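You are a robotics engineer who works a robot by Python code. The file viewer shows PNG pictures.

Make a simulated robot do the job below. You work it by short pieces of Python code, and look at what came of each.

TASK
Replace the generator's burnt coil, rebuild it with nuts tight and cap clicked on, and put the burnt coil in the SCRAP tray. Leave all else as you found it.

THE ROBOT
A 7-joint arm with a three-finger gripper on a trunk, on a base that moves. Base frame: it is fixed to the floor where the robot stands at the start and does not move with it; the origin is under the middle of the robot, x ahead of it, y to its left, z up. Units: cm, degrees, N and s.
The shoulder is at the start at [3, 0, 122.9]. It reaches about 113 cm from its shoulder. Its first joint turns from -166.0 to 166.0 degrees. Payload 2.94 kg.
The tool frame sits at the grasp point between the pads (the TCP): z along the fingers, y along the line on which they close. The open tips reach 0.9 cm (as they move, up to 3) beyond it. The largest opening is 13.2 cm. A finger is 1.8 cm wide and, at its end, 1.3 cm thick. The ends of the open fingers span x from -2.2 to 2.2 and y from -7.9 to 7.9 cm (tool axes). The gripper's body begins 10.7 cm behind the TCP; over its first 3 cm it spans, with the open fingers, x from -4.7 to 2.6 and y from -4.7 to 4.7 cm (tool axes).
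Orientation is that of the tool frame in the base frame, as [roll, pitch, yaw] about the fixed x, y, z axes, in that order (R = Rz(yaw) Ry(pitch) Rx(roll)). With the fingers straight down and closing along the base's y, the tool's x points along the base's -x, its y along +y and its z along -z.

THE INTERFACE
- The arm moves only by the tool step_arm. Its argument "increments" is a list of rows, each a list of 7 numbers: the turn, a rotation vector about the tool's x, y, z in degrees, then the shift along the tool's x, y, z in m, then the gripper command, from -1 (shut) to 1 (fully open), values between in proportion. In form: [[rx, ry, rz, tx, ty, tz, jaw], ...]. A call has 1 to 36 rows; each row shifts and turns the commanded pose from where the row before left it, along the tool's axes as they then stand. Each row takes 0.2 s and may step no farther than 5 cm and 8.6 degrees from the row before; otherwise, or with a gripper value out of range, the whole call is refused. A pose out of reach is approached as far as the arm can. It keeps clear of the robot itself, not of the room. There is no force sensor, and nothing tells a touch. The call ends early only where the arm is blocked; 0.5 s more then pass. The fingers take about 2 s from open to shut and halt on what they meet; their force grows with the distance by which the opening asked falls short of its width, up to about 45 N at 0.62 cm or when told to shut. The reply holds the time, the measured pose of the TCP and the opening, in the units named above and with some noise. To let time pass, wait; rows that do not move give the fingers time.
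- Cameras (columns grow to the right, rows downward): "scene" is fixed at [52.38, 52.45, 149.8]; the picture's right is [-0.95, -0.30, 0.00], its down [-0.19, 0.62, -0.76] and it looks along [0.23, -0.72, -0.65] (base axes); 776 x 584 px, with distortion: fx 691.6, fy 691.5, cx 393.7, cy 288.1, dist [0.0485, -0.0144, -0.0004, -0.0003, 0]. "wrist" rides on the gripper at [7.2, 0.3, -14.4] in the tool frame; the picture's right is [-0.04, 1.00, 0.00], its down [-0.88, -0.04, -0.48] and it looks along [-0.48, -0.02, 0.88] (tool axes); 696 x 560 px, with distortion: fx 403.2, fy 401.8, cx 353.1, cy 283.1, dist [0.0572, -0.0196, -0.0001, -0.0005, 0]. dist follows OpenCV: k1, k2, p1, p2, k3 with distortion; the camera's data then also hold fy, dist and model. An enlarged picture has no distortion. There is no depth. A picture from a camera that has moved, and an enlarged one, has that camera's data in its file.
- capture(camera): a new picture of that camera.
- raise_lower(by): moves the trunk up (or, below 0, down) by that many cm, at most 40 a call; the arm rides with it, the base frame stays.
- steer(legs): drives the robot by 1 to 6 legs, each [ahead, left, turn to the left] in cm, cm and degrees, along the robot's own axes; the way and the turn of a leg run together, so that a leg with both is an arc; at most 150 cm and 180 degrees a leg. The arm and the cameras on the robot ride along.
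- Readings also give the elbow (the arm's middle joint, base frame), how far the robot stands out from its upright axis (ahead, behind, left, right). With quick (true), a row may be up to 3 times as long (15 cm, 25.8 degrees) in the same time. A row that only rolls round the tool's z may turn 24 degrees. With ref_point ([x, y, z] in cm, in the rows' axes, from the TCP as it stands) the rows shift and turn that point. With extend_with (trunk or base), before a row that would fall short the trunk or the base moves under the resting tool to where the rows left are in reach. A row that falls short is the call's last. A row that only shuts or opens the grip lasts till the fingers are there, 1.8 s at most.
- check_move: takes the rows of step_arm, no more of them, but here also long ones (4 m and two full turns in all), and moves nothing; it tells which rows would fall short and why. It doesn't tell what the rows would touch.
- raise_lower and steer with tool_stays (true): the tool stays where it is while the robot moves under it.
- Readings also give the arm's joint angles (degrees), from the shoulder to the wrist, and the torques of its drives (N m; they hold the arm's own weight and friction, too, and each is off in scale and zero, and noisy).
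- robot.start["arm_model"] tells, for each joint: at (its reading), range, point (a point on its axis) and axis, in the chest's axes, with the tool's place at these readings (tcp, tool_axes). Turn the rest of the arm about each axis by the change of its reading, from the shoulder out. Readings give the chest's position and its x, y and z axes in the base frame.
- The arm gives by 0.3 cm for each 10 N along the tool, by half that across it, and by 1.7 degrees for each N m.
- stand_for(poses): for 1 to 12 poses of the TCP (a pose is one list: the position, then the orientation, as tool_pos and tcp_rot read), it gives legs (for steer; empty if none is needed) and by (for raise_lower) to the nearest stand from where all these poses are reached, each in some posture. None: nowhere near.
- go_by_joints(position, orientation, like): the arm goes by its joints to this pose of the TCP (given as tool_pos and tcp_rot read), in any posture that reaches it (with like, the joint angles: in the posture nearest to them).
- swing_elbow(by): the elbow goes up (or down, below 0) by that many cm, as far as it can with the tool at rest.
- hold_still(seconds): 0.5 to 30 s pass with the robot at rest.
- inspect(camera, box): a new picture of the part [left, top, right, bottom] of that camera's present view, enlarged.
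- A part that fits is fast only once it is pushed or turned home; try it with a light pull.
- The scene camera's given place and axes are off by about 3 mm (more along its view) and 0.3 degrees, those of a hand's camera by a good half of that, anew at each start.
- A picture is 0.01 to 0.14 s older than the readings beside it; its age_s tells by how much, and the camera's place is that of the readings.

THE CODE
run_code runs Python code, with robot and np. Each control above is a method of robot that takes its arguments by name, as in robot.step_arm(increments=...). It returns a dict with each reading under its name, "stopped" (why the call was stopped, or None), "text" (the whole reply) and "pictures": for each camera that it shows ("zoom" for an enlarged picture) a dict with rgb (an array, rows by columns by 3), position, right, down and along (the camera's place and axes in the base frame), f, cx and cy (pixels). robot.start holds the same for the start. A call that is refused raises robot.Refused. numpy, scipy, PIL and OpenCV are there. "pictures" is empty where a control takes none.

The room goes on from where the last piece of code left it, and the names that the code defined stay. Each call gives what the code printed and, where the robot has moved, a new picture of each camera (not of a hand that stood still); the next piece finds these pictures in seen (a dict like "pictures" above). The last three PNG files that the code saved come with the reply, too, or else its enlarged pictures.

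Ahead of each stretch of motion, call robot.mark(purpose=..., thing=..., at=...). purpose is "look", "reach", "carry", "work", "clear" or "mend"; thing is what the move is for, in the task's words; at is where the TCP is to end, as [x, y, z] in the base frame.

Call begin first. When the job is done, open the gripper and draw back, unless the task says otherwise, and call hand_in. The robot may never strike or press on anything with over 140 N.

Request:
begin()

```text
The code runs in /workdir/runs/start0.
clock: 0.0
tool_pos: [38.5, -36.66, 101.93]
tcp_rot: [180.0, -0.1, -180.0]
gripper_width: 13.2
joint angles: [46.0, 8.9, 33.3, 99.1, 0.1, 38.5, -46.1]
joint torques: [0.07, -25.03, -20.23, -8.92, 0.33, 0.12, -0.09]
elbow: [18.02, -15.44, 158.87]
trunk travel left (down, up): [-29.3, 24.7]
robot x, y, heading: [-0.19, 0.25, 0.2]
stands out: [45.1, 27.0, 27.0, 45.5]
chest position: [0.52, -0.22, 122.81]
chest axes: [[1.0, 0.0, -0.0031], [0.0, 1.0, 0.0018], [0.0031, -0.0018, 1.0]]
at 0 s; pictures: scene, wrist
```

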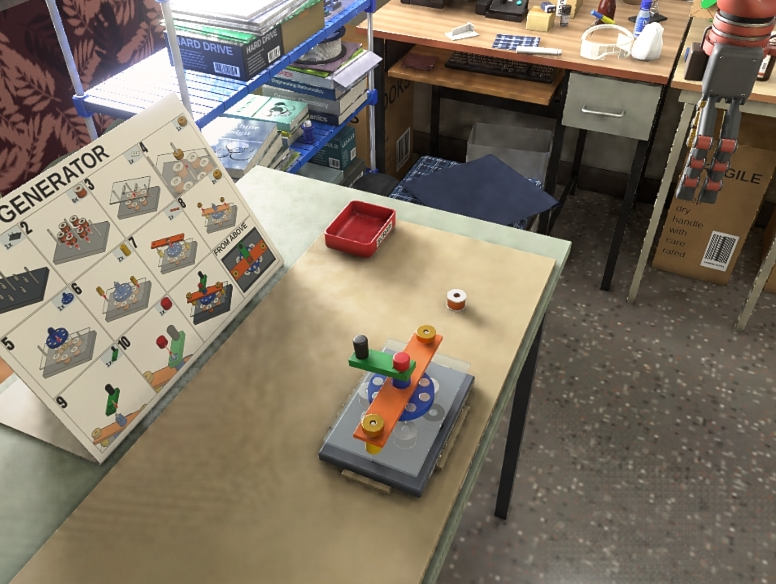

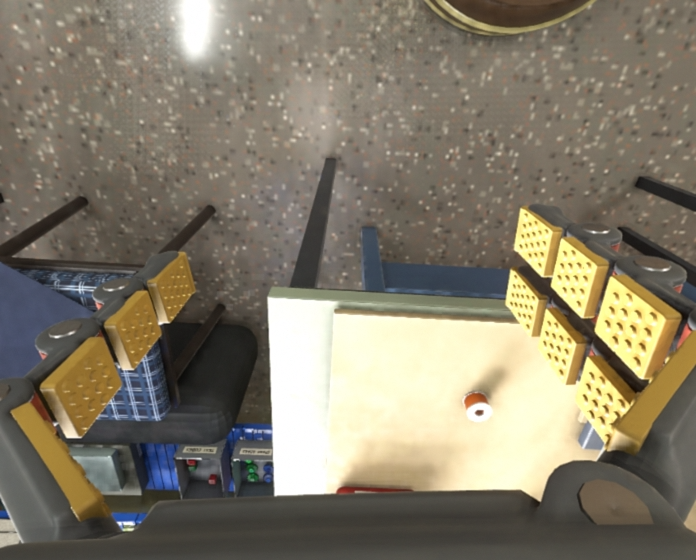

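```python
from PIL import Image
print(robot.start.keys())
for k,v in robot.start.items():
    if k not in('pictures',): print(k, v)
def save(p,name):
    Image.fromarray(p['rgb']).save(name)
r=robot.inspect(camera='scene',box=[0,90,290,470]); save(r['pictures']['zoom'],'a.png'); print(r['text'])
r=robot.inspect(camera='scene',box=[305,310,495,500]); save(r['pictures']['zoom'],'b.png'); zb=r['pictures']['zoom']
r=robot.inspect(camera='scene',box=[310,180,490,330]); save(r['pictures']['zoom'],'c.png'); zc=r['pictures']['zoom']
print({k:v for k,v in zc.items() if k!='rgb'})
```

```text
dict_keys(['stopped', 'text', 'clock', 'tool_pos', 'tcp_rot', 'gripper_width', 'joint angles', 'joint torques', 'elbow', 'trunk travel left (down, up)', 'robot x, y, heading', 'stands out', 'chest position', 'chest axes', 'pictures', 'arm_model'])
stopped None
text clock: 0.0
tool_pos: [38.5, -36.66, 101.93]
tcp_rot: [180.0, -0.1, -180.0]
gripper_width: 13.2
joint angles: [46.0, 8.9, 33.3, 99.1, 0.1, 38.5, -46.1]
joint torques: [0.07, -25.03, -20.23, -8.92, 0.33, 0.12, -0.09]
elbow: [18.02, -15.44, 158.87]
trunk travel left (down, up): [-29.3, 24.7]
robot x, y, heading: [-0.19, 0.25, 0.2]
stands out: [45.1, 27.0, 27.0, 45.5]
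chest position: [0.52, -0.22, 122.81]
chest axes: [[1.0, 0.0, -0.0031], [0.0, 1.0, 0.0018], [0.0031, -0.0018, 1.0]]
clock 0.0
tool_pos [38.5, -36.66, 101.93]
tcp_rot [180.0, -0.1, -180.0]
gripper_width 13.2
joint angles [46.0, 8.9, 33.3, 99.1, 0.1, 38.5, -46.1]
joint torques [0.07, -25.03, -20.23, -8.92, 0.33, 0.12, -0.09]
elbow [18.02, -15.44, 158.87]
trunk travel left (down, up) [-29.3, 24.7]
robot x, y, heading [-0.19, 0.25, 0.2]
stands out [45.1, 27.0, 27.0, 45.5]
chest position [0.52, -0.22, 122.81]
chest axes [[1.0, 0.0, -0.0031], [0.0, 1.0, 0.0018], [0.0031, -0.0018, 1.0]]
arm_model {'at': [46.04, 8.93, 33.32, 99.14, 0.08, 38.49, -46.1], 'range': [[-164.0, 164.0], [-84.0, 118.0], [-26.0, 95.0], [2.0, 147.0], [-164.0, 164.0], [-115.0, 115.0], [-172.0, 172.0]], 'point': [[2.67, 0.19, -17.68], [2.62, 0.22, 0.12], [4.95, -2.24, 22.22], [17.48, -15.25, 36.03], [25.49, -23.54, 28.35], [37.71, -36.18, 6.47], [37.75, -36.2, -0.53]], 'axis': [[0.0031, -0.0018, -1.0], [0.7198, 0.6942, 0.001], [0.7198, 0.6942, 0.001], [0.7198, 0.6942, 0.001], [0.4356, -0.4505, -0.7793], [0.7205, 0.6935, 0.0019], [0.0051, -0.0026, -1.0]], 'slides': [False, False, False, False, False, False, False], 'tcp': [37.85, -36.25, -20.33], 'tool_axes': [[-1.0, 0.0, -0.0051], [0.0, 1.0, -0.0026], [0.0051, -0.0026, -1.0]]}
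1.54 times; it has an f, cx and cy of its own
{'position': array([ 52.38,  52.45, 149.8 ]), 'right': array([-0.9545, -0.2982,  0.    ]), 'down': array([-0.1946,  0.6231, -0.7575]), 'along': array([ 0.2259, -0.723 , -0.6528]), 'f': 2692.1, 'cx': 363.5, 'cy': 420.3, 'age_s': 0.037}
at 0 s; pictures: a.png, b.png, c.png
```

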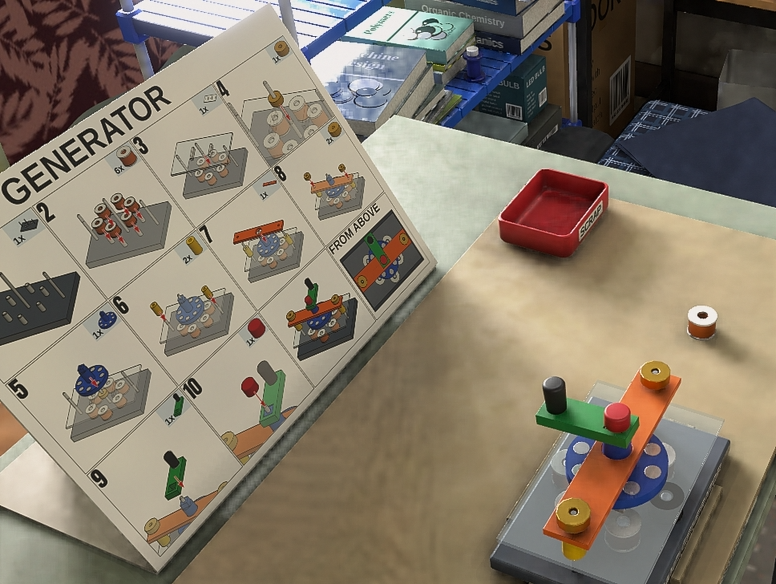

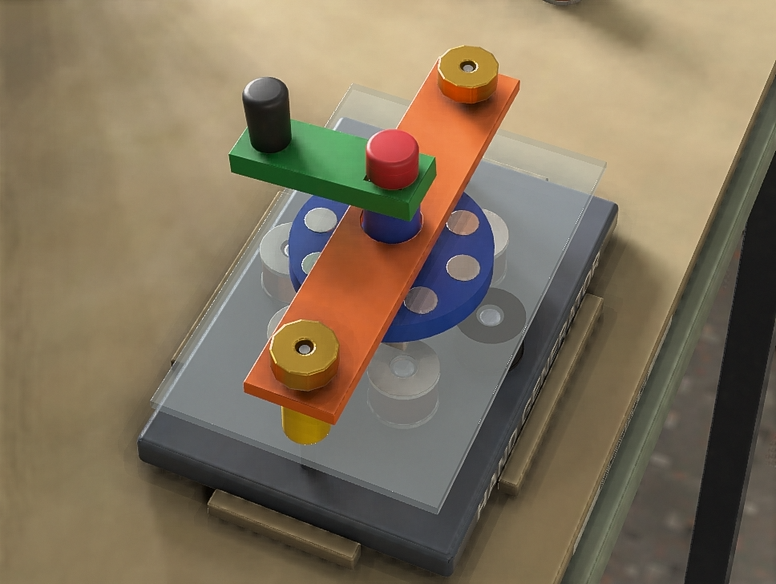

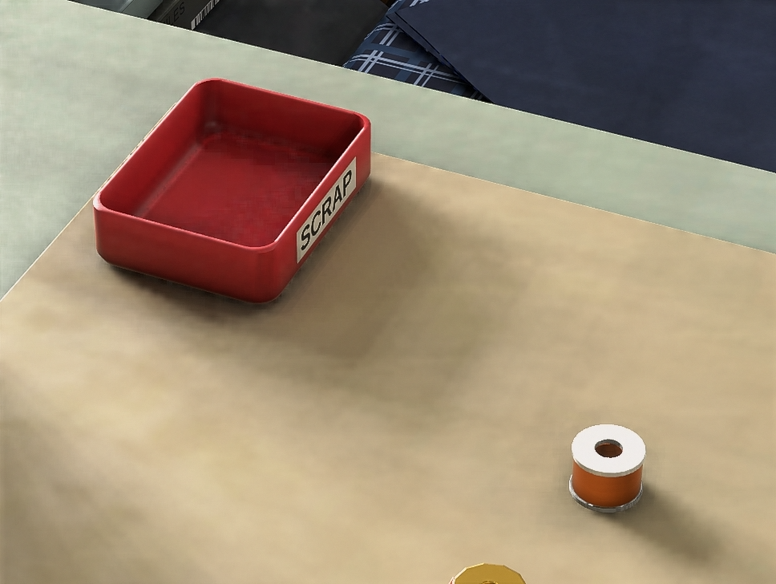

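```python
r=robot.inspect(camera='scene',box=[0,200,130,330]); save(r['pictures']['zoom'],'a.png')
r=robot.inspect(camera='scene',box=[100,110,230,240]); save(r['pictures']['zoom'],'b.png')
r=robot.inspect(camera='scene',box=[150,190,280,320]); save(r['pictures']['zoom'],'c.png')
```

```text
at 0 s; pictures: a.png, b.png, c.png
```

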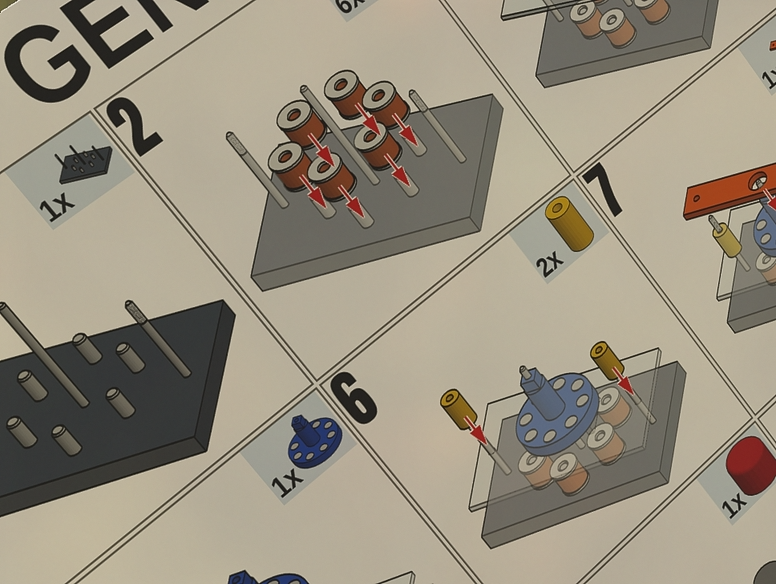

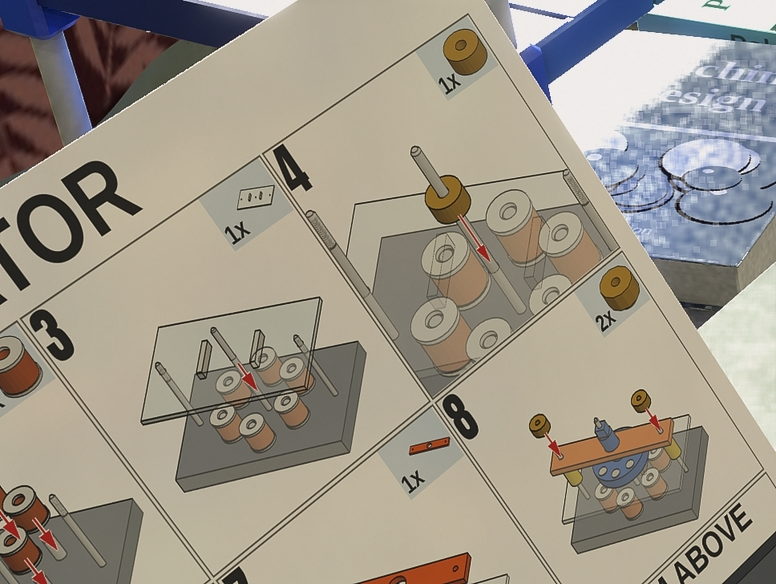

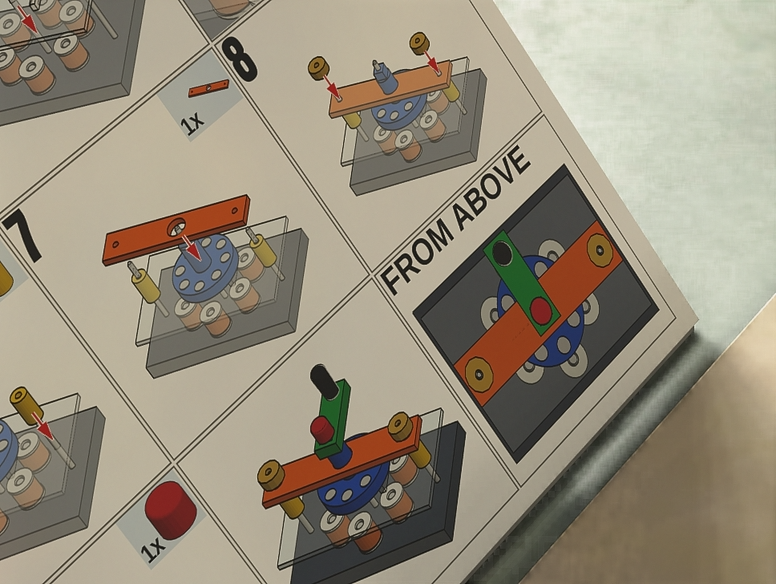

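```python
r=robot.inspect(camera='scene',box=[0,280,130,400]); save(r['pictures']['zoom'],'a.png')
r=robot.inspect(camera='scene',box=[70,230,200,340]); save(r['pictures']['zoom'],'b.png')
r=robot.inspect(camera='scene',box=[60,320,210,460]); save(r['pictures']['zoom'],'c.png')
```

```text
at 0 s; pictures: a.png, b.png, c.png
```

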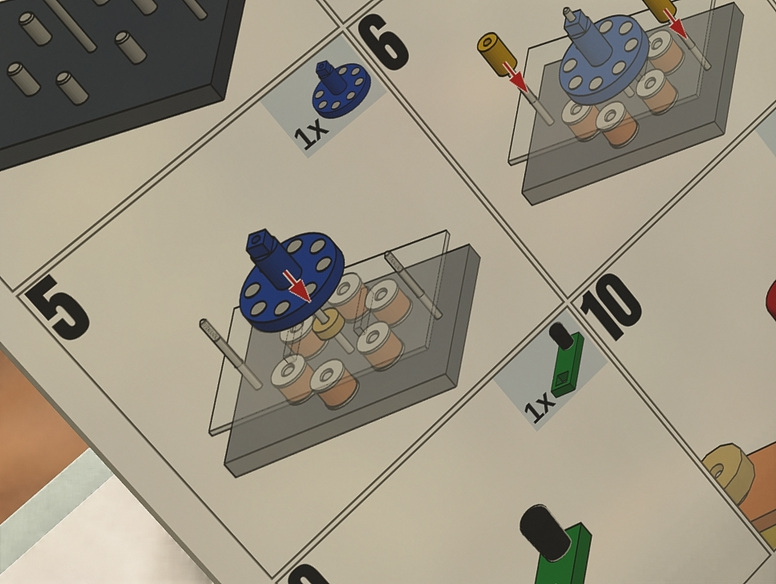

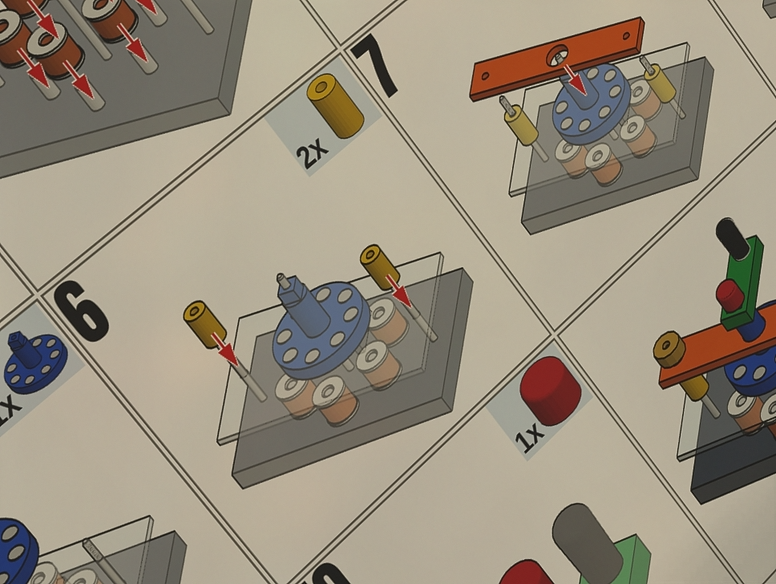

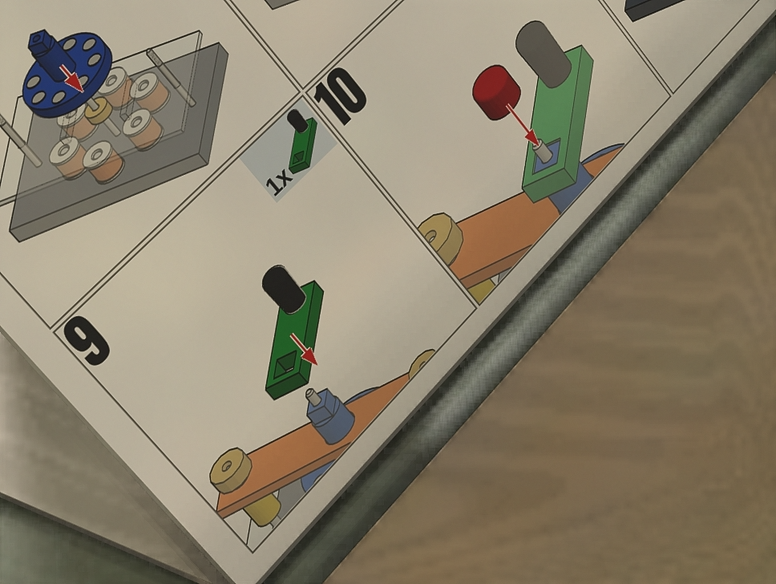

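```python
import cv2
from scipy.spatial.transform import Rotation as Rot
S0=robot.start['pictures']['scene']; W0=robot.start['pictures']['wrist']
print({k:v for k,v in S0.items() if k!='rgb'}); print({k:v for k,v in W0.items() if k!='rgb'})
r=robot.inspect(camera='scene',box=[620,30,776,220]); save(r['pictures']['zoom'],'a.png'); zg=r['pictures']['zoom']
r=robot.inspect(camera='wrist',box=[420,350,540,450]); save(r['pictures']['zoom'],'b.png'); zw=r['pictures']['zoom']
r=robot.inspect(camera='scene',box=[392,250,521,347]); save(r['pictures']['zoom'],'c.png'); zs=r['pictures']['zoom']
for z in (zg,zw,zs): print({k:v for k,v in z.items() if k!='rgb'}, z['rgb'].shape)
```

```text
{'position': array([ 52.38,  52.45, 149.8 ]), 'right': array([-0.9545, -0.2982,  0.    ]), 'down': array([-0.1946,  0.6231, -0.7575]), 'along': array([ 0.2259, -0.723 , -0.6528]), 'f': 691.6, 'cx': 393.7, 'cy': 288.1, 'fy': 691.5, 'dist': array([ 0.0485, -0.0144, -0.0004, -0.0003,  0.    ]), 'model': 'radial', 'age_s': 0.037}
{'position': array([ 31.34, -36.28, 116.39]), 'right': array([4.330e-02, 9.991e-01, 2.000e-04]), 'down': array([ 0.8795, -0.0382,  0.4743]), 'along': array([ 0.4739, -0.0204, -0.8804]), 'f': 403.2, 'cx': 353.1, 'cy': 283.1, 'fy': 401.8, 'dist': array([ 0.0572, -0.0196, -0.0001, -0.0005,  0.    ]), 'model': 'radial', 'age_s': 0.047}
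{'position': array([ 52.38,  52.45, 149.8 ]), 'right': array([-0.9545, -0.2982,  0.    ]), 'down': array([-0.1946,  0.6231, -0.7575]), 'along': array([ 0.2259, -0.723 , -0.6528]), 'f': 2145.5, 'cx': -441.6, 'cy': 791.8, 'age_s': 0.037} (584, 776, 3)
{'position': array([ 31.34, -36.28, 116.39]), 'right': array([4.330e-02, 9.991e-01, 2.000e-04]), 'down': array([ 0.8795, -0.0382,  0.4743]), 'along': array([ 0.4739, -0.0204, -0.8804]), 'f': 2277.2, 'cx': -360.9, 'cy': -374.7, 'age_s': 0.047} (562, 696, 3)
{'position': array([ 52.38,  52.45, 149.8 ]), 'right': array([-0.9545, -0.2982,  0.    ]), 'down': array([-0.1946,  0.6231, -0.7575]), 'along': array([ 0.2259, -0.723 , -0.6528]), 'f': 4161.9, 'cx': 10.5, 'cy': 229.3, 'age_s': 0.037} (584, 776, 3)
at 0 s; pictures: a.png, b.png, c.png
```

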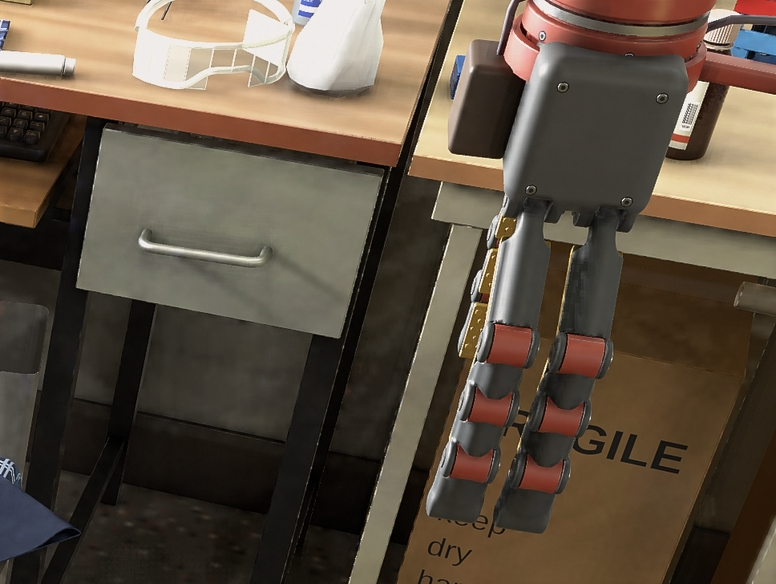

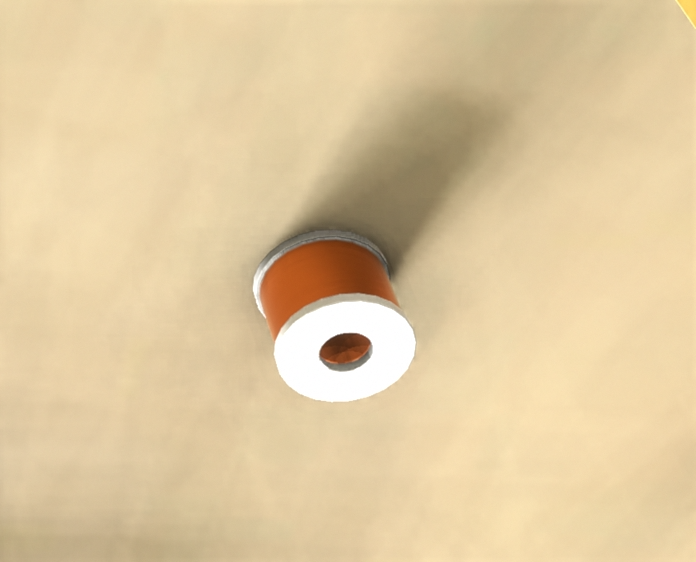

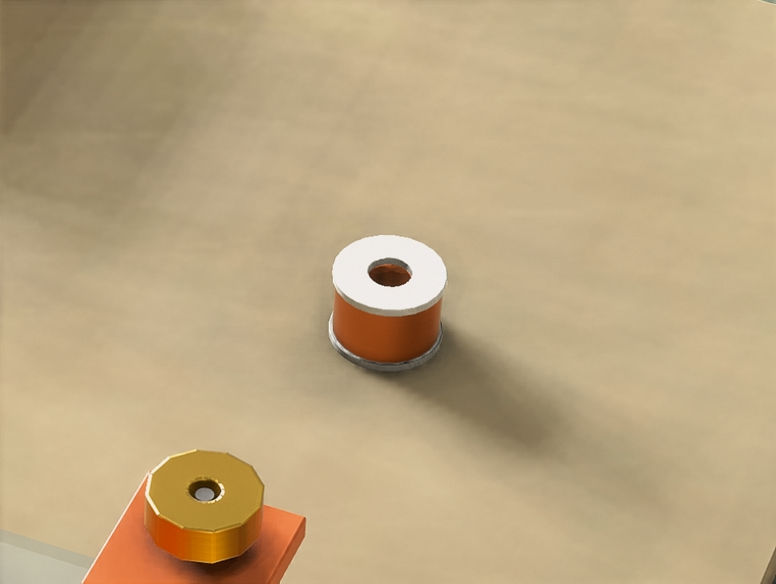

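```python
np.set_printoptions(precision=2,suppress=True,linewidth=150)
def ray(p,u,v):
    fx=p['f']; fy=p.get('fy',fx)
    if p.get('dist') is not None:
        K=np.array([[fx,0,p['cx']],[0,fy,p['cy']],[0,0,1.]])
        x,y=cv2.undistortPoints(np.array([[[u,v]]],float),K,np.array(p['dist'],float))[0,0]
    else: x,y=(u-p['cx'])/fx,(v-p['cy'])/fy
    d=x*np.array(p['right'])+y*np.array(p['down'])+np.array(p['along'])
    return np.array(p['position'],float),d/np.linalg.norm(d)
def onz(p,u,v,z):
    o,d=ray(p,u,v); return o+d*(z-o[2])/d[2]
def proj(p,P):
    P=np.atleast_2d(np.array(P,float))-p['position']
    z=P@p['along']; x=P@p['right']/z; y=P@p['down']/z
    if p.get('dist') is not None:
        k1,k2,p1,p2,k3=p['dist']; r2=x*x+y*y; s=1+k1*r2+k2*r2**2+k3*r2**3
        x,y=x*s+2*p1*x*y+p2*(r2+2*x*x), y*s+p1*(r2+2*y*y)+2*p2*x*y
    return np.c_[x*p['f']+p['cx'],y*p.get('fy',p['f'])+p['cy']].squeeze()
def tri(*obs):
    A=np.zeros((3,3));b=np.zeros(3);R=[]
    for p,u,v in obs:
        o,d=ray(p,u,v); M=np.eye(3)-np.outer(d,d); A+=M;b+=M@o;R.append((o,M))
    X=np.linalg.solve(A,b); return X,np.array([np.linalg.norm(M@(X-o)) for o,M in R])
print('coil top',tri((zw,345,350),(zs,390,273)))
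print('mat corner',tri((W0,335,312),(S0,555,259)))
print('table corner',tri((W0,271,293),(S0,571,241)))
print(onz(zs,333,273,78),onz(zs,447,273,78))
```

```text
coil top (array([ 66.5 , -23.41,  82.64]), array([0.26, 0.26]))
mat corner (array([ 53.85, -39.09,  80.49]), array([0.17, 0.17]))
table corner (array([ 51.86, -45.73,  79.67]), array([0.05, 0.05]))
[ 68.67 -27.91  78.  ] [ 65.83 -28.8   78.  ]
at 0 s; pictures: none, as the robot has not moved
```

```python
Z={}
def zoom(cam,box,name):
    r=robot.inspect(camera=cam,box=[int(b) for b in box]); p=r['pictures']['zoom']; Z[name]=p; save(p,name+'.png'); return p
zoom('scene',[335,318,464,415],'g1');zoom('scene',[310,395,440,500],'g2');zoom('scene',[380,340,500,470],'g3')
```

```text
at 0 s; pictures: g1.png, g2.png, g3.png
```

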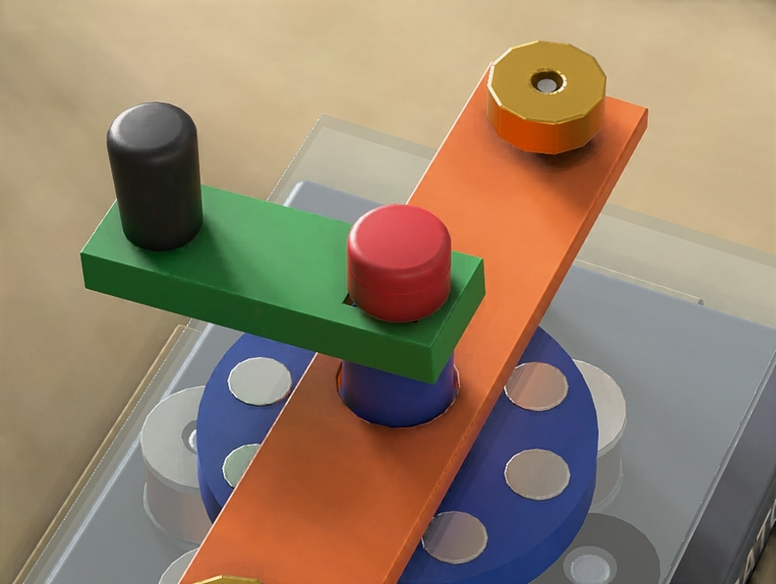

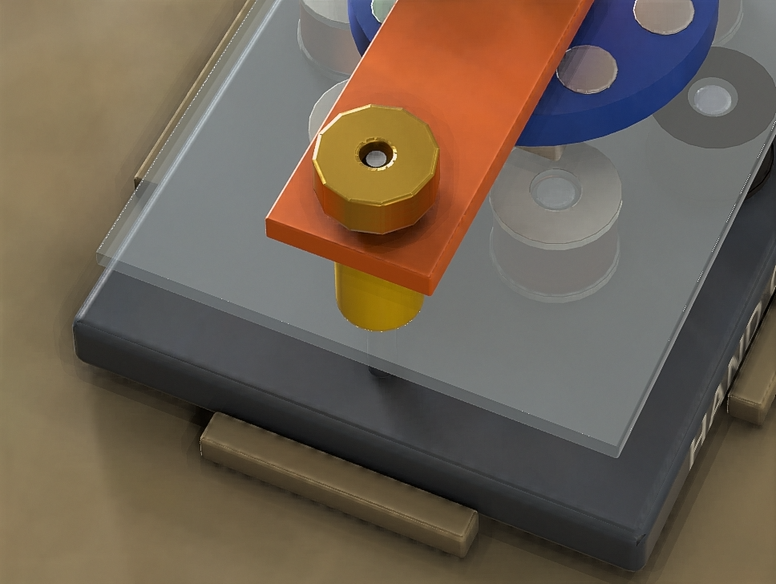

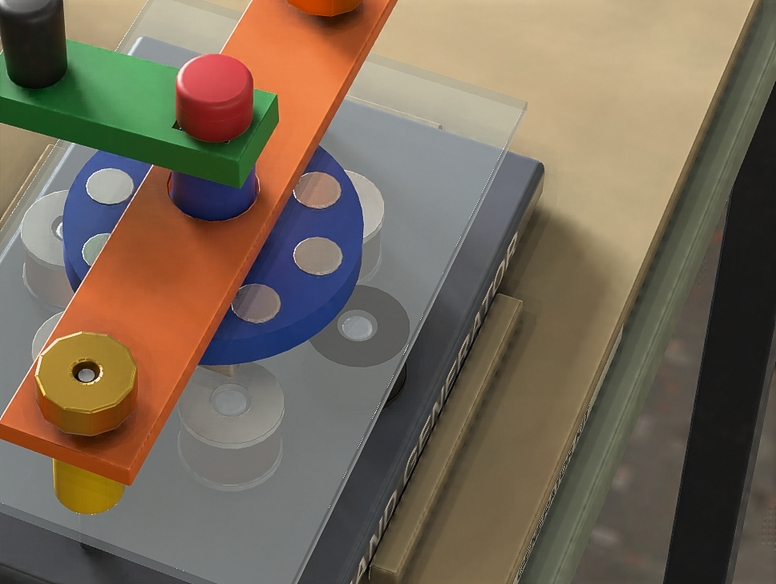

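```python
g1,g2,g3=Z['g1'],Z['g2'],Z['g3']
TZ=80.4
def hgt(p,u,v,xy):
    o,d=ray(p,u,v); t=((np.array(xy)-o[:2])@d[:2])/(d[:2]@d[:2]); return o+t*d
b1=onz(g2,640,571,TZ); print('base corner',b1,hgt(g2,641,536,b1[:2]))
zb_=hgt(g2,641,536,b1[:2])[2]
C=[onz(g2,641,536,zb_),onz(g2,72,322,zb_),onz(g3,138,35,zb_),onz(g3,546,162,zb_)]
print(np.array(C)); c=np.mean(C,0); print('centre',c)
rod=onz(g2,377,370,zb_); print('rod foot',rod)
print('spacer bottom',hgt(g2,379,296,rod[:2]),'nut top',hgt(g2,376,152,rod[:2]))
rod2=2*c-rod; print(rod2,'nut2 top',hgt(g1,547,82,rod2[:2]))
print('cap top',hgt(g1,399,236,c[:2]),'bridge top',hgt(g1,398,382,c[:2]),'cap bottom',hgt(g1,399,284,c[:2]))
for z in (84,84.5,85,85.5):
    P=np.array([onz(g2,619,447,z),onz(g2,96,254,z),onz(g1,321,115,z),onz(g3,527,102,z)]); print(z,P.mean(0),P[:,:2].ravel())
for z in (88,88.5,89,89.5,90):
    P=np.array([onz(g2,431,279,z),onz(g2,266,220,z),onz(g1,491,63,z),onz(g1,648,108,z)]); print(z,P.mean(0),P[:,:2].ravel())
```

```text
base corner [62.67  9.44 80.4 ] [62.68  9.45 81.66]
[[ 62.68   9.45  81.66]
 [ 75.57   8.05  81.66]
 [ 73.44 -10.68  81.66]
 [ 60.47  -9.32  81.66]]
centre [68.04 -0.63 81.66]
rod foot [69.02  7.27 81.66]
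spacer bottom [68.94  7.24 84.2 ] nut top [68.91  7.23 88.88]
[67.05 -8.52 81.66] nut2 top [67.16 -8.5  88.62]
cap top [68.04 -0.63 91.58] bridge top [68.03 -0.63 87.39] cap bottom [68.03 -0.63 90.23]
84 [68.06 -0.73 84.  ] [ 63.29   9.11  74.93   7.85  72.82 -10.57  61.21  -9.3 ]
84.5 [67.94 -0.32 84.5 ] [ 63.2    9.44  74.76   8.19  72.67 -10.1   61.14  -8.83]
85 [67.82  0.08 85.  ] [63.12  9.77 74.59  8.53 72.51 -9.62 61.07 -8.36]
85.5 [67.71  0.49 85.5 ] [63.04 10.1  74.42  8.87 72.36 -9.14 61.01 -7.89]
88 [67.87 -0.08 88.  ] [67.14  9.18 70.68  8.81 68.6  -9.32 65.07 -9.  ]
88.5 [67.75  0.34 88.5 ] [67.03  9.53 70.53  9.16 68.47 -8.82 64.97 -8.5 ]
89 [67.62  0.77 89.  ] [66.91  9.88 70.38  9.51 68.34 -8.32 64.86 -8.  ]
89.5 [67.5   1.19 89.5 ] [66.79 10.23 70.23  9.87 68.2  -7.82 64.76 -7.51]
90 [67.37  1.62 90.  ] [66.67 10.58 70.08 10.22 68.07 -7.32 64.66 -7.01]
at 0 s; pictures: none, as the robot has not moved
```

```python
for i in range(3):
    r=robot.capture(camera='wrist'); print({k:v for k,v in r.items() if k!='pictures'}, r['pictures']['wrist']['position'],r['pictures']['wrist']['along'],r['pictures']['wrist']['right'])
def Rm(rpy): return Rot.from_euler('xyz',rpy,degrees=True).as_matrix()
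R0=np.diag([-1.,1,-1])
def Ry(yaw): return Rot.from_euler('z',yaw,degrees=True).as_matrix()@R0   # fingers down, turned by yaw about base z from default
def yaw_of(R): return np.degrees(np.arctan2(-R[1,0],-R[0,0]))
rows=[[0,0,8,-0.04,0.02,0,1]]*5
print(robot.check_move(increments=rows))
print(robot.stand_for(poses=[[68,-0.6,93,180,0,180],[85,20,84,180,0,180],[85,-33,90,180,0,180],[58,30,83,180,0,90]]))
for nm,(u,v) in dict(matfar=(325,235),matl=(14,583),matr=(420,583),tray=(358,240),sheet1=(101,461),sheet2=(283,265)).items(): print(nm,onz(S0,u,v,TZ))
print([onz(zc,u,v,83.4) for u,v in [(92,205),(205,76),(374,118),(268,252)]])
```

```text
{'stopped': None, 'text': 'taken', 'taken': ''} [ 31.34 -36.28 116.39] [ 0.47 -0.02 -0.88] [0.04 1.   0.  ]
{'stopped': None, 'text': 'taken', 'taken': ''} [ 31.34 -36.28 116.39] [ 0.47 -0.02 -0.88] [0.04 1.   0.  ]
{'stopped': None, 'text': 'taken', 'taken': ''} [ 31.34 -36.28 116.39] [ 0.47 -0.02 -0.88] [0.04 1.   0.  ]
{'stopped': None, 'text': 'every row is in reach', 'every row is in reach': '', 'pictures': {}}
{'stopped': None, 'text': 'legs: [[22.5, 0.0, 0.0]]\nby: 0.0', 'legs': [[22.5, 0.0, 0.0]], 'by': 0.0, 'pictures': {}}
matfar [ 91.54 -34.05  80.4 ]
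matl [99.49 30.86 80.4 ]
matr [60.04 18.9  80.4 ]
tray [ 85.76 -34.39  80.4 ]
sheet1 [100.07  15.78  80.4 ]
sheet2 [ 94.95 -24.53  80.4 ]
[array([ 90.25, -30.83,  83.4 ]), array([ 89.05, -41.33,  83.4 ]), array([ 80.92, -40.43,  83.4 ]), array([ 82.2 , -29.95,  83.4 ])]
at 0 s; pictures: scene, wrist
```

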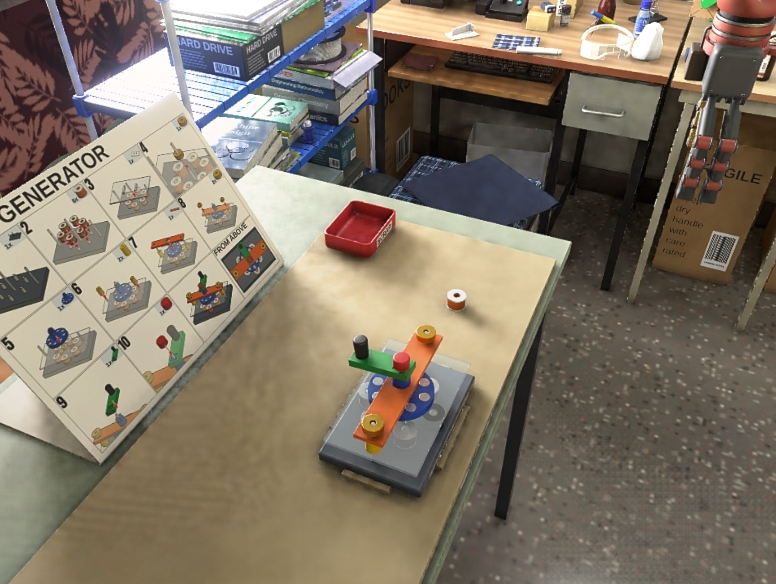

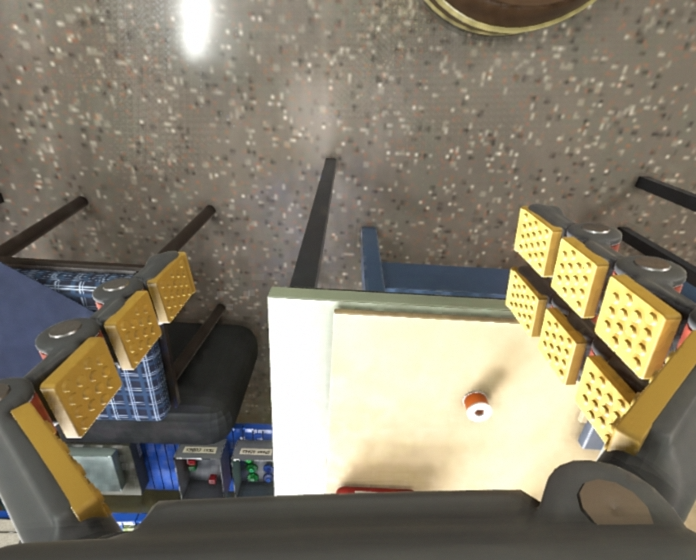

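```python
for nm,(u,v) in dict(leg=(330,160),blue1=(370,230),blue2=(450,265),leg2=(640,181),leg3=(622,230),base=(505,35)).items(): print(nm,onz(W0,u,v,0),onz(W0,u,v,10))
print(onz(S0,502,517,0), onz(S0,432,583,80))
for p in ([85.6,-35.6,88,180,0,180],[85,20,84,180,0,180],[85,0,84,180,0,180],[68,0,100,180,0,180]):
    print(p,robot.stand_for(poses=[p])['text'])
AM=robot.start['arm_model']
def fk(q):
    T=np.eye(4)
    for a,pt,ax,qq in zip(AM['at'],AM['point'],AM['axis'],q):
        Rr=Rot.from_rotvec(np.radians(qq-a)*np.array(ax)/np.linalg.norm(ax)).as_matrix(); M=np.eye(4); M[:3,:3]=Rr; M[:3,3]=np.array(pt)-Rr@pt; T=T@M
    return T[:3,:3]@AM['tcp']+T[:3,3], T[:3,:3]@np.array(AM['tool_axes']).T
P=np.array(AM['point']); print([np.linalg.norm(P[i+1]-P[i]) for i in range(6)])
```

```text
leg [ 54.44 -43.73   0.  ] [ 52.46 -43.09  10.  ]
blue1 [ 75.72 -33.01   0.  ] [ 71.91 -33.29  10.  ]
blue2 [88.76 -7.79  0.  ] [ 83.82 -10.24  10.  ]
leg2 [64.69 43.4   0.  ] [61.82 36.55 10.  ]
leg3 [79.35 42.51  0.  ] [75.22 35.74 10.  ]
base [27.28  0.71  0.  ] [27.62 -2.47 10.  ]
[ 54.57 -41.26   0.  ] [58.91 18.33 80.  ]
[85.6, -35.6, 88, 180, 0, 180] legs: [[22.5, -7.5, 0.0]]
by: 0.0
[85, 20, 84, 180, 0, 180] legs: [[15.0, 7.5, 0.0]]
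by: 0.0
[85, 0, 84, 180, 0, 180] legs: [[15.0, 0.0, 0.0]]
by: 0.0
[68, 0, 100, 180, 0, 180] legs: []
by: 0.0
[np.float64(17.800095505361764), np.float64(22.35823114649278), np.float64(22.737130425803517), np.float64(13.851591966268712), np.float64(28.068352285091482), np.float64(7.000142855685161)]
at 0 s; pictures: scene, wrist
```

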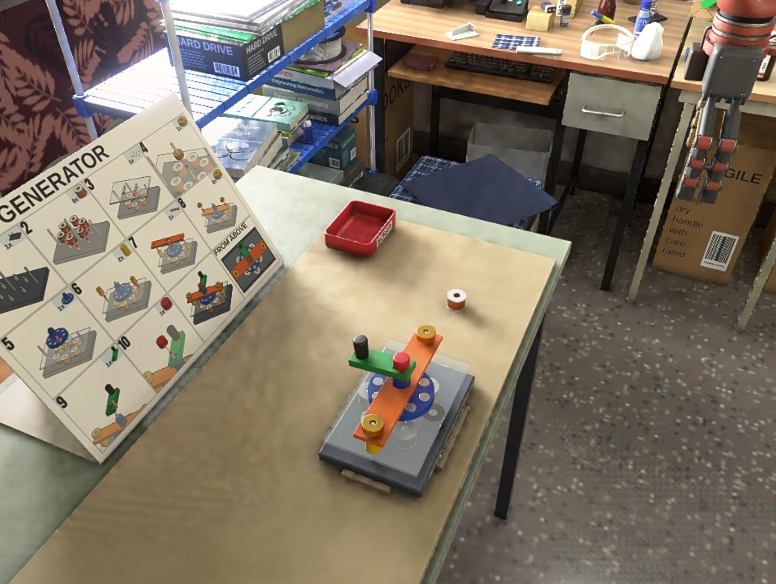

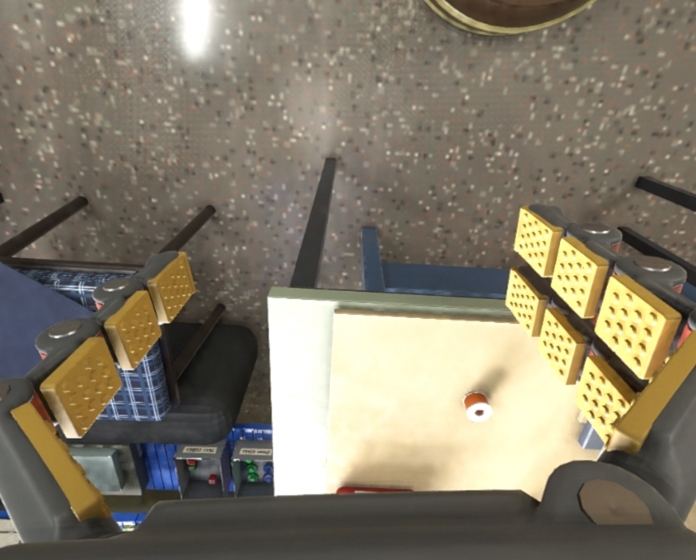

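```python
robot.mark(purpose='reach',thing='generator cap',at=[60.5,-36.7,101.9])
r=robot.steer(legs=[[22,0,0]]); print(r['text'])
```

```text
clock: 2.2
tool_pos: [60.3, -36.64, 102.02]
tcp_rot: [180.0, -0.2, 179.9]
gripper_width: 13.2
joint angles: [46.3, 8.7, 33.3, 99.3, 0.1, 38.6, -46.3]
joint torques: [0.04, -24.62, -19.96, -9.32, 0.31, 0.17, 0.04]
elbow: [39.77, -15.55, 158.71]
trunk travel left (down, up): [-29.3, 24.7]
robot x, y, heading: [22.19, -0.05, -0.1]
stands out: [45.1, 27.9, 27.0, 45.5]
chest position: [22.5, -0.32, 122.8]
chest axes: [[1.0, -0.0017, -0.0047], [0.0017, 1.0, 0.0018], [0.0047, -0.0018, 1.0]]
at 2 s; pictures: scene, wrist
```

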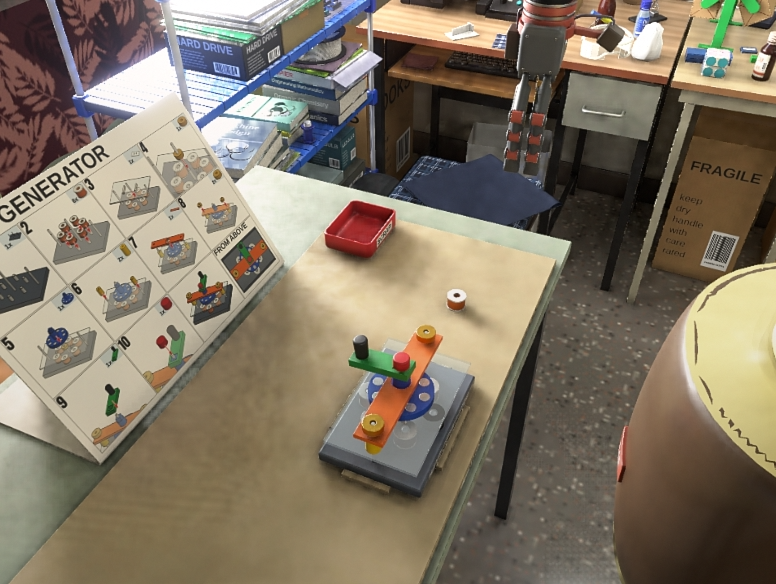

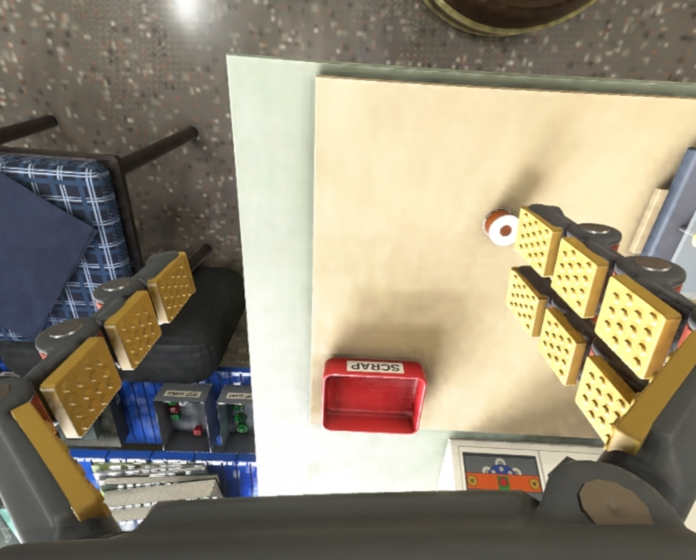

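```python
W1=seen['wrist']; last=r
zoom('wrist',[445,180,565,276],'w1coil'); zoom('wrist',[305,335,445,448],'w1tray')
from scipy.spatial.transform import Slerp
class St: pass
C_=St(); C_.p=np.array(r['tool_pos'],float); C_.R=Rm(r['tcp_rot']); C_.w=13.2
LOG=[]
def jaw(w): return float(np.clip(w/13.2*2-1,-1,1))
def mkrows(poses,p=None,R=None):
    p=C_.p.copy() if p is None else p; R=C_.R.copy() if R is None else R; rows=[]
    for q,Q,w in poses:
        rv=np.degrees(Rot.from_matrix(R.T@Q).as_rotvec()); t=R.T@(np.array(q)-p)/100
        rows.append([*map(float,rv),*map(float,t),jaw(w)]); p=np.array(q,float); R=Q
    return rows
def send(poses,quiet=False,**kw):
    global last
    for i in range(0,len(poses),36):
        ch=poses[i:i+36]
        r=robot.step_arm(increments=mkrows(ch),**kw); last=r
        C_.p=np.array(ch[-1][0],float); C_.R=ch[-1][1]; C_.w=ch[-1][2]
        e=np.array(r['tool_pos'])-C_.p; er=np.degrees(Rot.from_matrix(Rm(r['tcp_rot'])@C_.R.T).as_rotvec())
        LOG.append((C_.p.copy(),C_.R.copy(),{k:v for k,v in r.items() if k not in('pictures','text')}))
        if not quiet or r['stopped']: print('t',r['clock'],'pos',r['tool_pos'],'err',e,'rerr',er,'yaw %.1f'%yaw_of(Rm(r['tcp_rot'])),'w',r['gripper_width'],'\n   q',r['joint angles'],'tq',r['joint torques'],'trunk',r['trunk travel left (down, up)'][0], 'STOP '+str(r['stopped']) if r['stopped'] else '')
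        if r['stopped']: print(r['text']); raise RuntimeError('stopped')
    return r
def seg(p0,R0_,w0,p1,R1,w1,step=4.0,rstep=8.0,n=None,ease=False):
    p0=np.array(p0,float);p1=np.array(p1,float)
    ang=np.degrees(Rot.from_matrix(R0_.T@R1).magnitude())
    if n is None: n=max(1,int(np.ceil(max(np.linalg.norm(p1-p0)/step,ang/rstep)*(1.4 if ease else 1))))
    sl=Slerp([0,1],Rot.from_matrix([R0_,R1])); out=[]
    for i in range(1,n+1):
        s=i/n
        if ease: s=0.3*s+0.7*(3*s*s-2*s**3)
        out.append((p0+(p1-p0)*s,sl(s).as_matrix(),w1))
    return out
def line(p,yaw=None,w=None,**kw):
    R=C_.R if yaw is None else Ry(yaw); w=C_.w if w is None else w
    return seg(C_.p,C_.R,C_.w,p,R,w,**kw)
robot.mark(purpose='reach',thing='generator cap',at=[68,-0.6,101])
ps=line([68.0,-0.6,101],yaw=-7,w=4.5,ease=True)
print(robot.check_move(increments=mkrows(ps))['text'])
r=send(ps); print(r['pictures'].keys())
```

```text
every row is in reach
t 5.8 pos [67.85, -0.62, 101.16] err [-0.15 -0.02  0.16] rerr [ 0.11  0.09 -0.2 ] yaw -7.2 w 4.47 
   q [0.8, 0.0, 36.8, 110.4, 0.3, 32.6, 6.0] tq [0.25, -20.42, -18.39, -7.73, 0.41, 0.04, -0.17] trunk -29.3 
dict_keys([])
at 6 s; pictures: scene, wrist, w1coil.png, w1tray.png
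```

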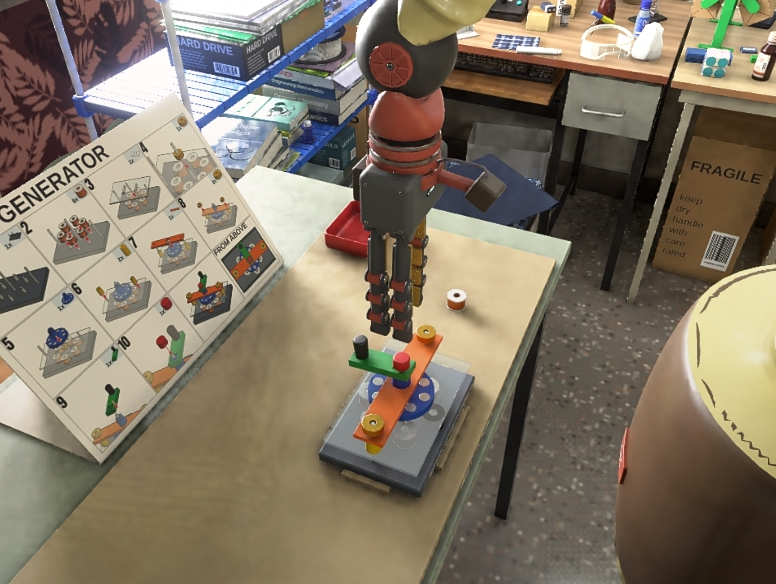

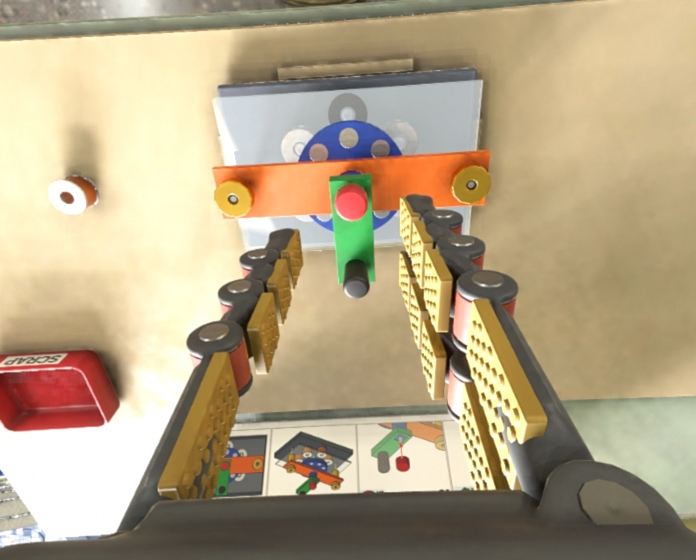

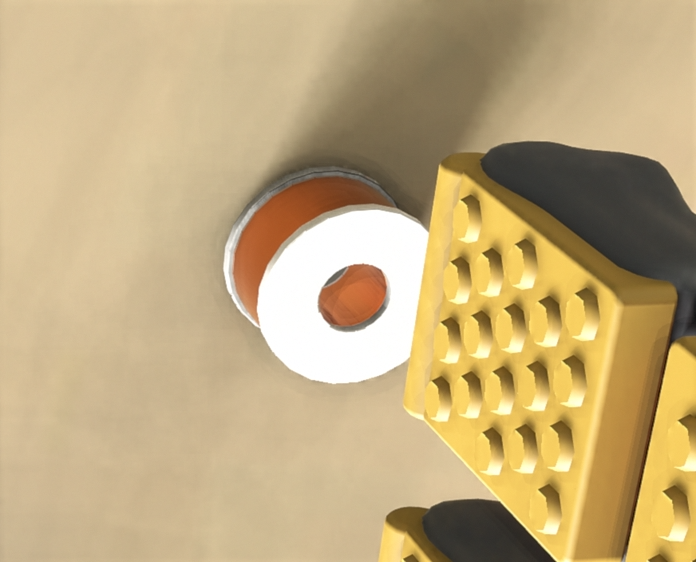

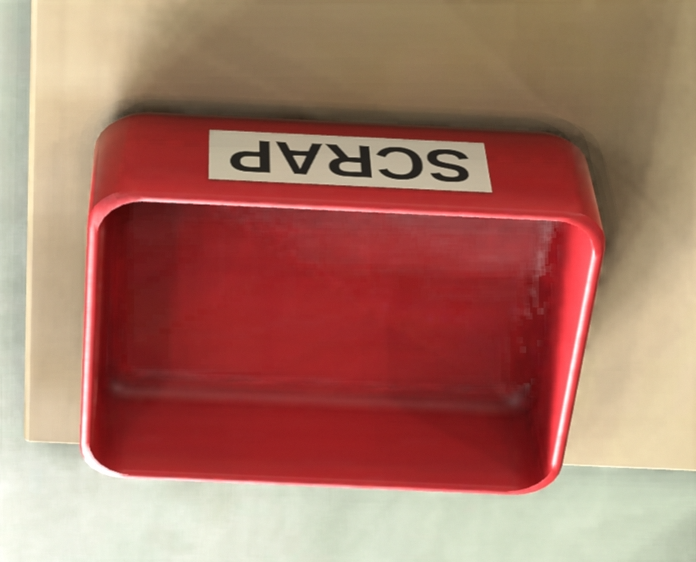

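```python
W2=seen['wrist']; S2=seen['scene']
zoom('wrist',[205,130,375,267],'w2a'); zoom('wrist',[335,130,505,267],'w2b'); zoom('scene',[340,270,470,368],'s2f')
print(W2['position'],W2['right'],W2['down'],W2['along'])
Rl=Rm(last['tcp_rot']); print('cam in tool',Rl.T@(W2['position']-last['tool_pos']))
np.set_printoptions(precision=4); print(Rl.T@W2['right'],Rl.T@W2['down'],Rl.T@W2['along']); np.set_printoptions(precision=2)
```

```text
[ 60.77   0.65 115.63] [0.17 0.99 0.  ] [ 0.87 -0.15  0.48] [ 0.47 -0.08 -0.88]
cam in tool [  7.21   0.4  -14.46]
[-0.0419  0.9991 -0.0012] [-0.8781 -0.0374 -0.477 ] [-0.4767 -0.0189  0.8789]
at 6 s; pictures: w2a.png, w2b.png, s2f.png
```

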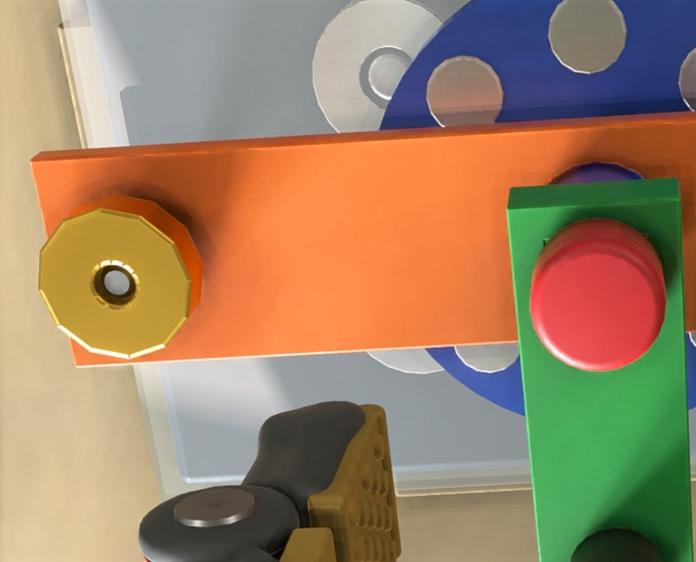

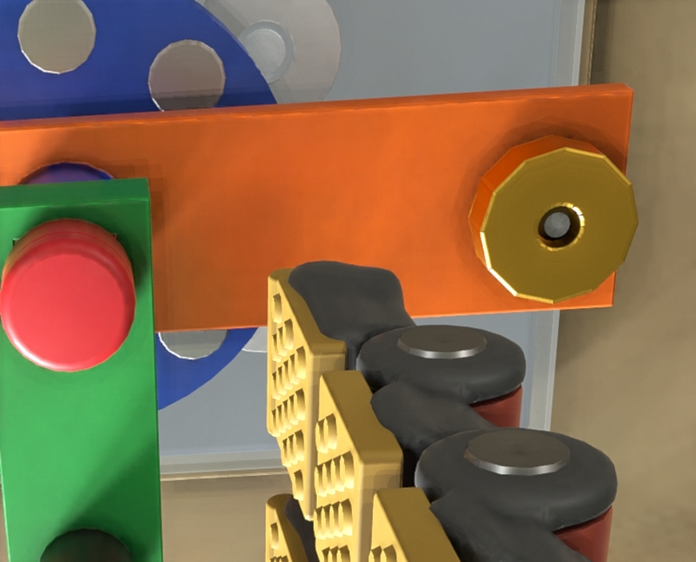

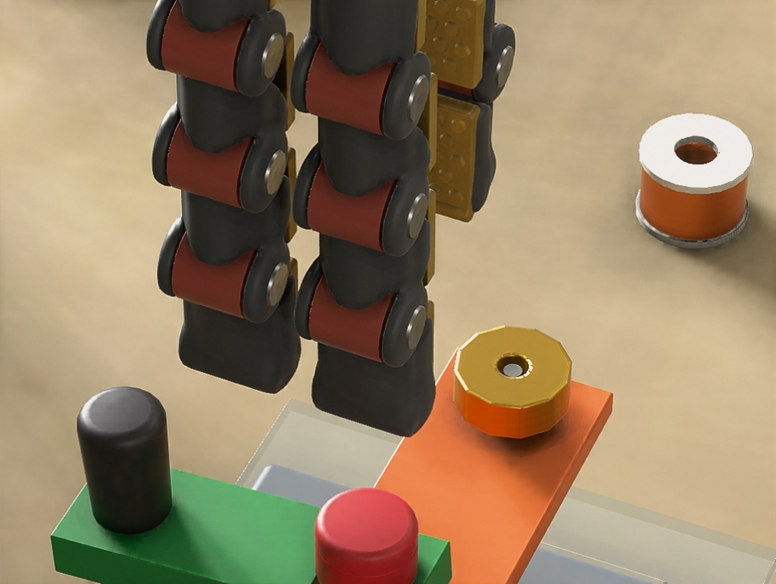

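```python
zoom('wrist',[200,40,500,281],'w2c'); zoom('wrist',[15,145,135,241],'w2coil'); zoom('wrist',[260,170,460,331],'w2f')
```

```text
at 6 s; pictures: w2c.png, w2coil.png, w2f.png
```

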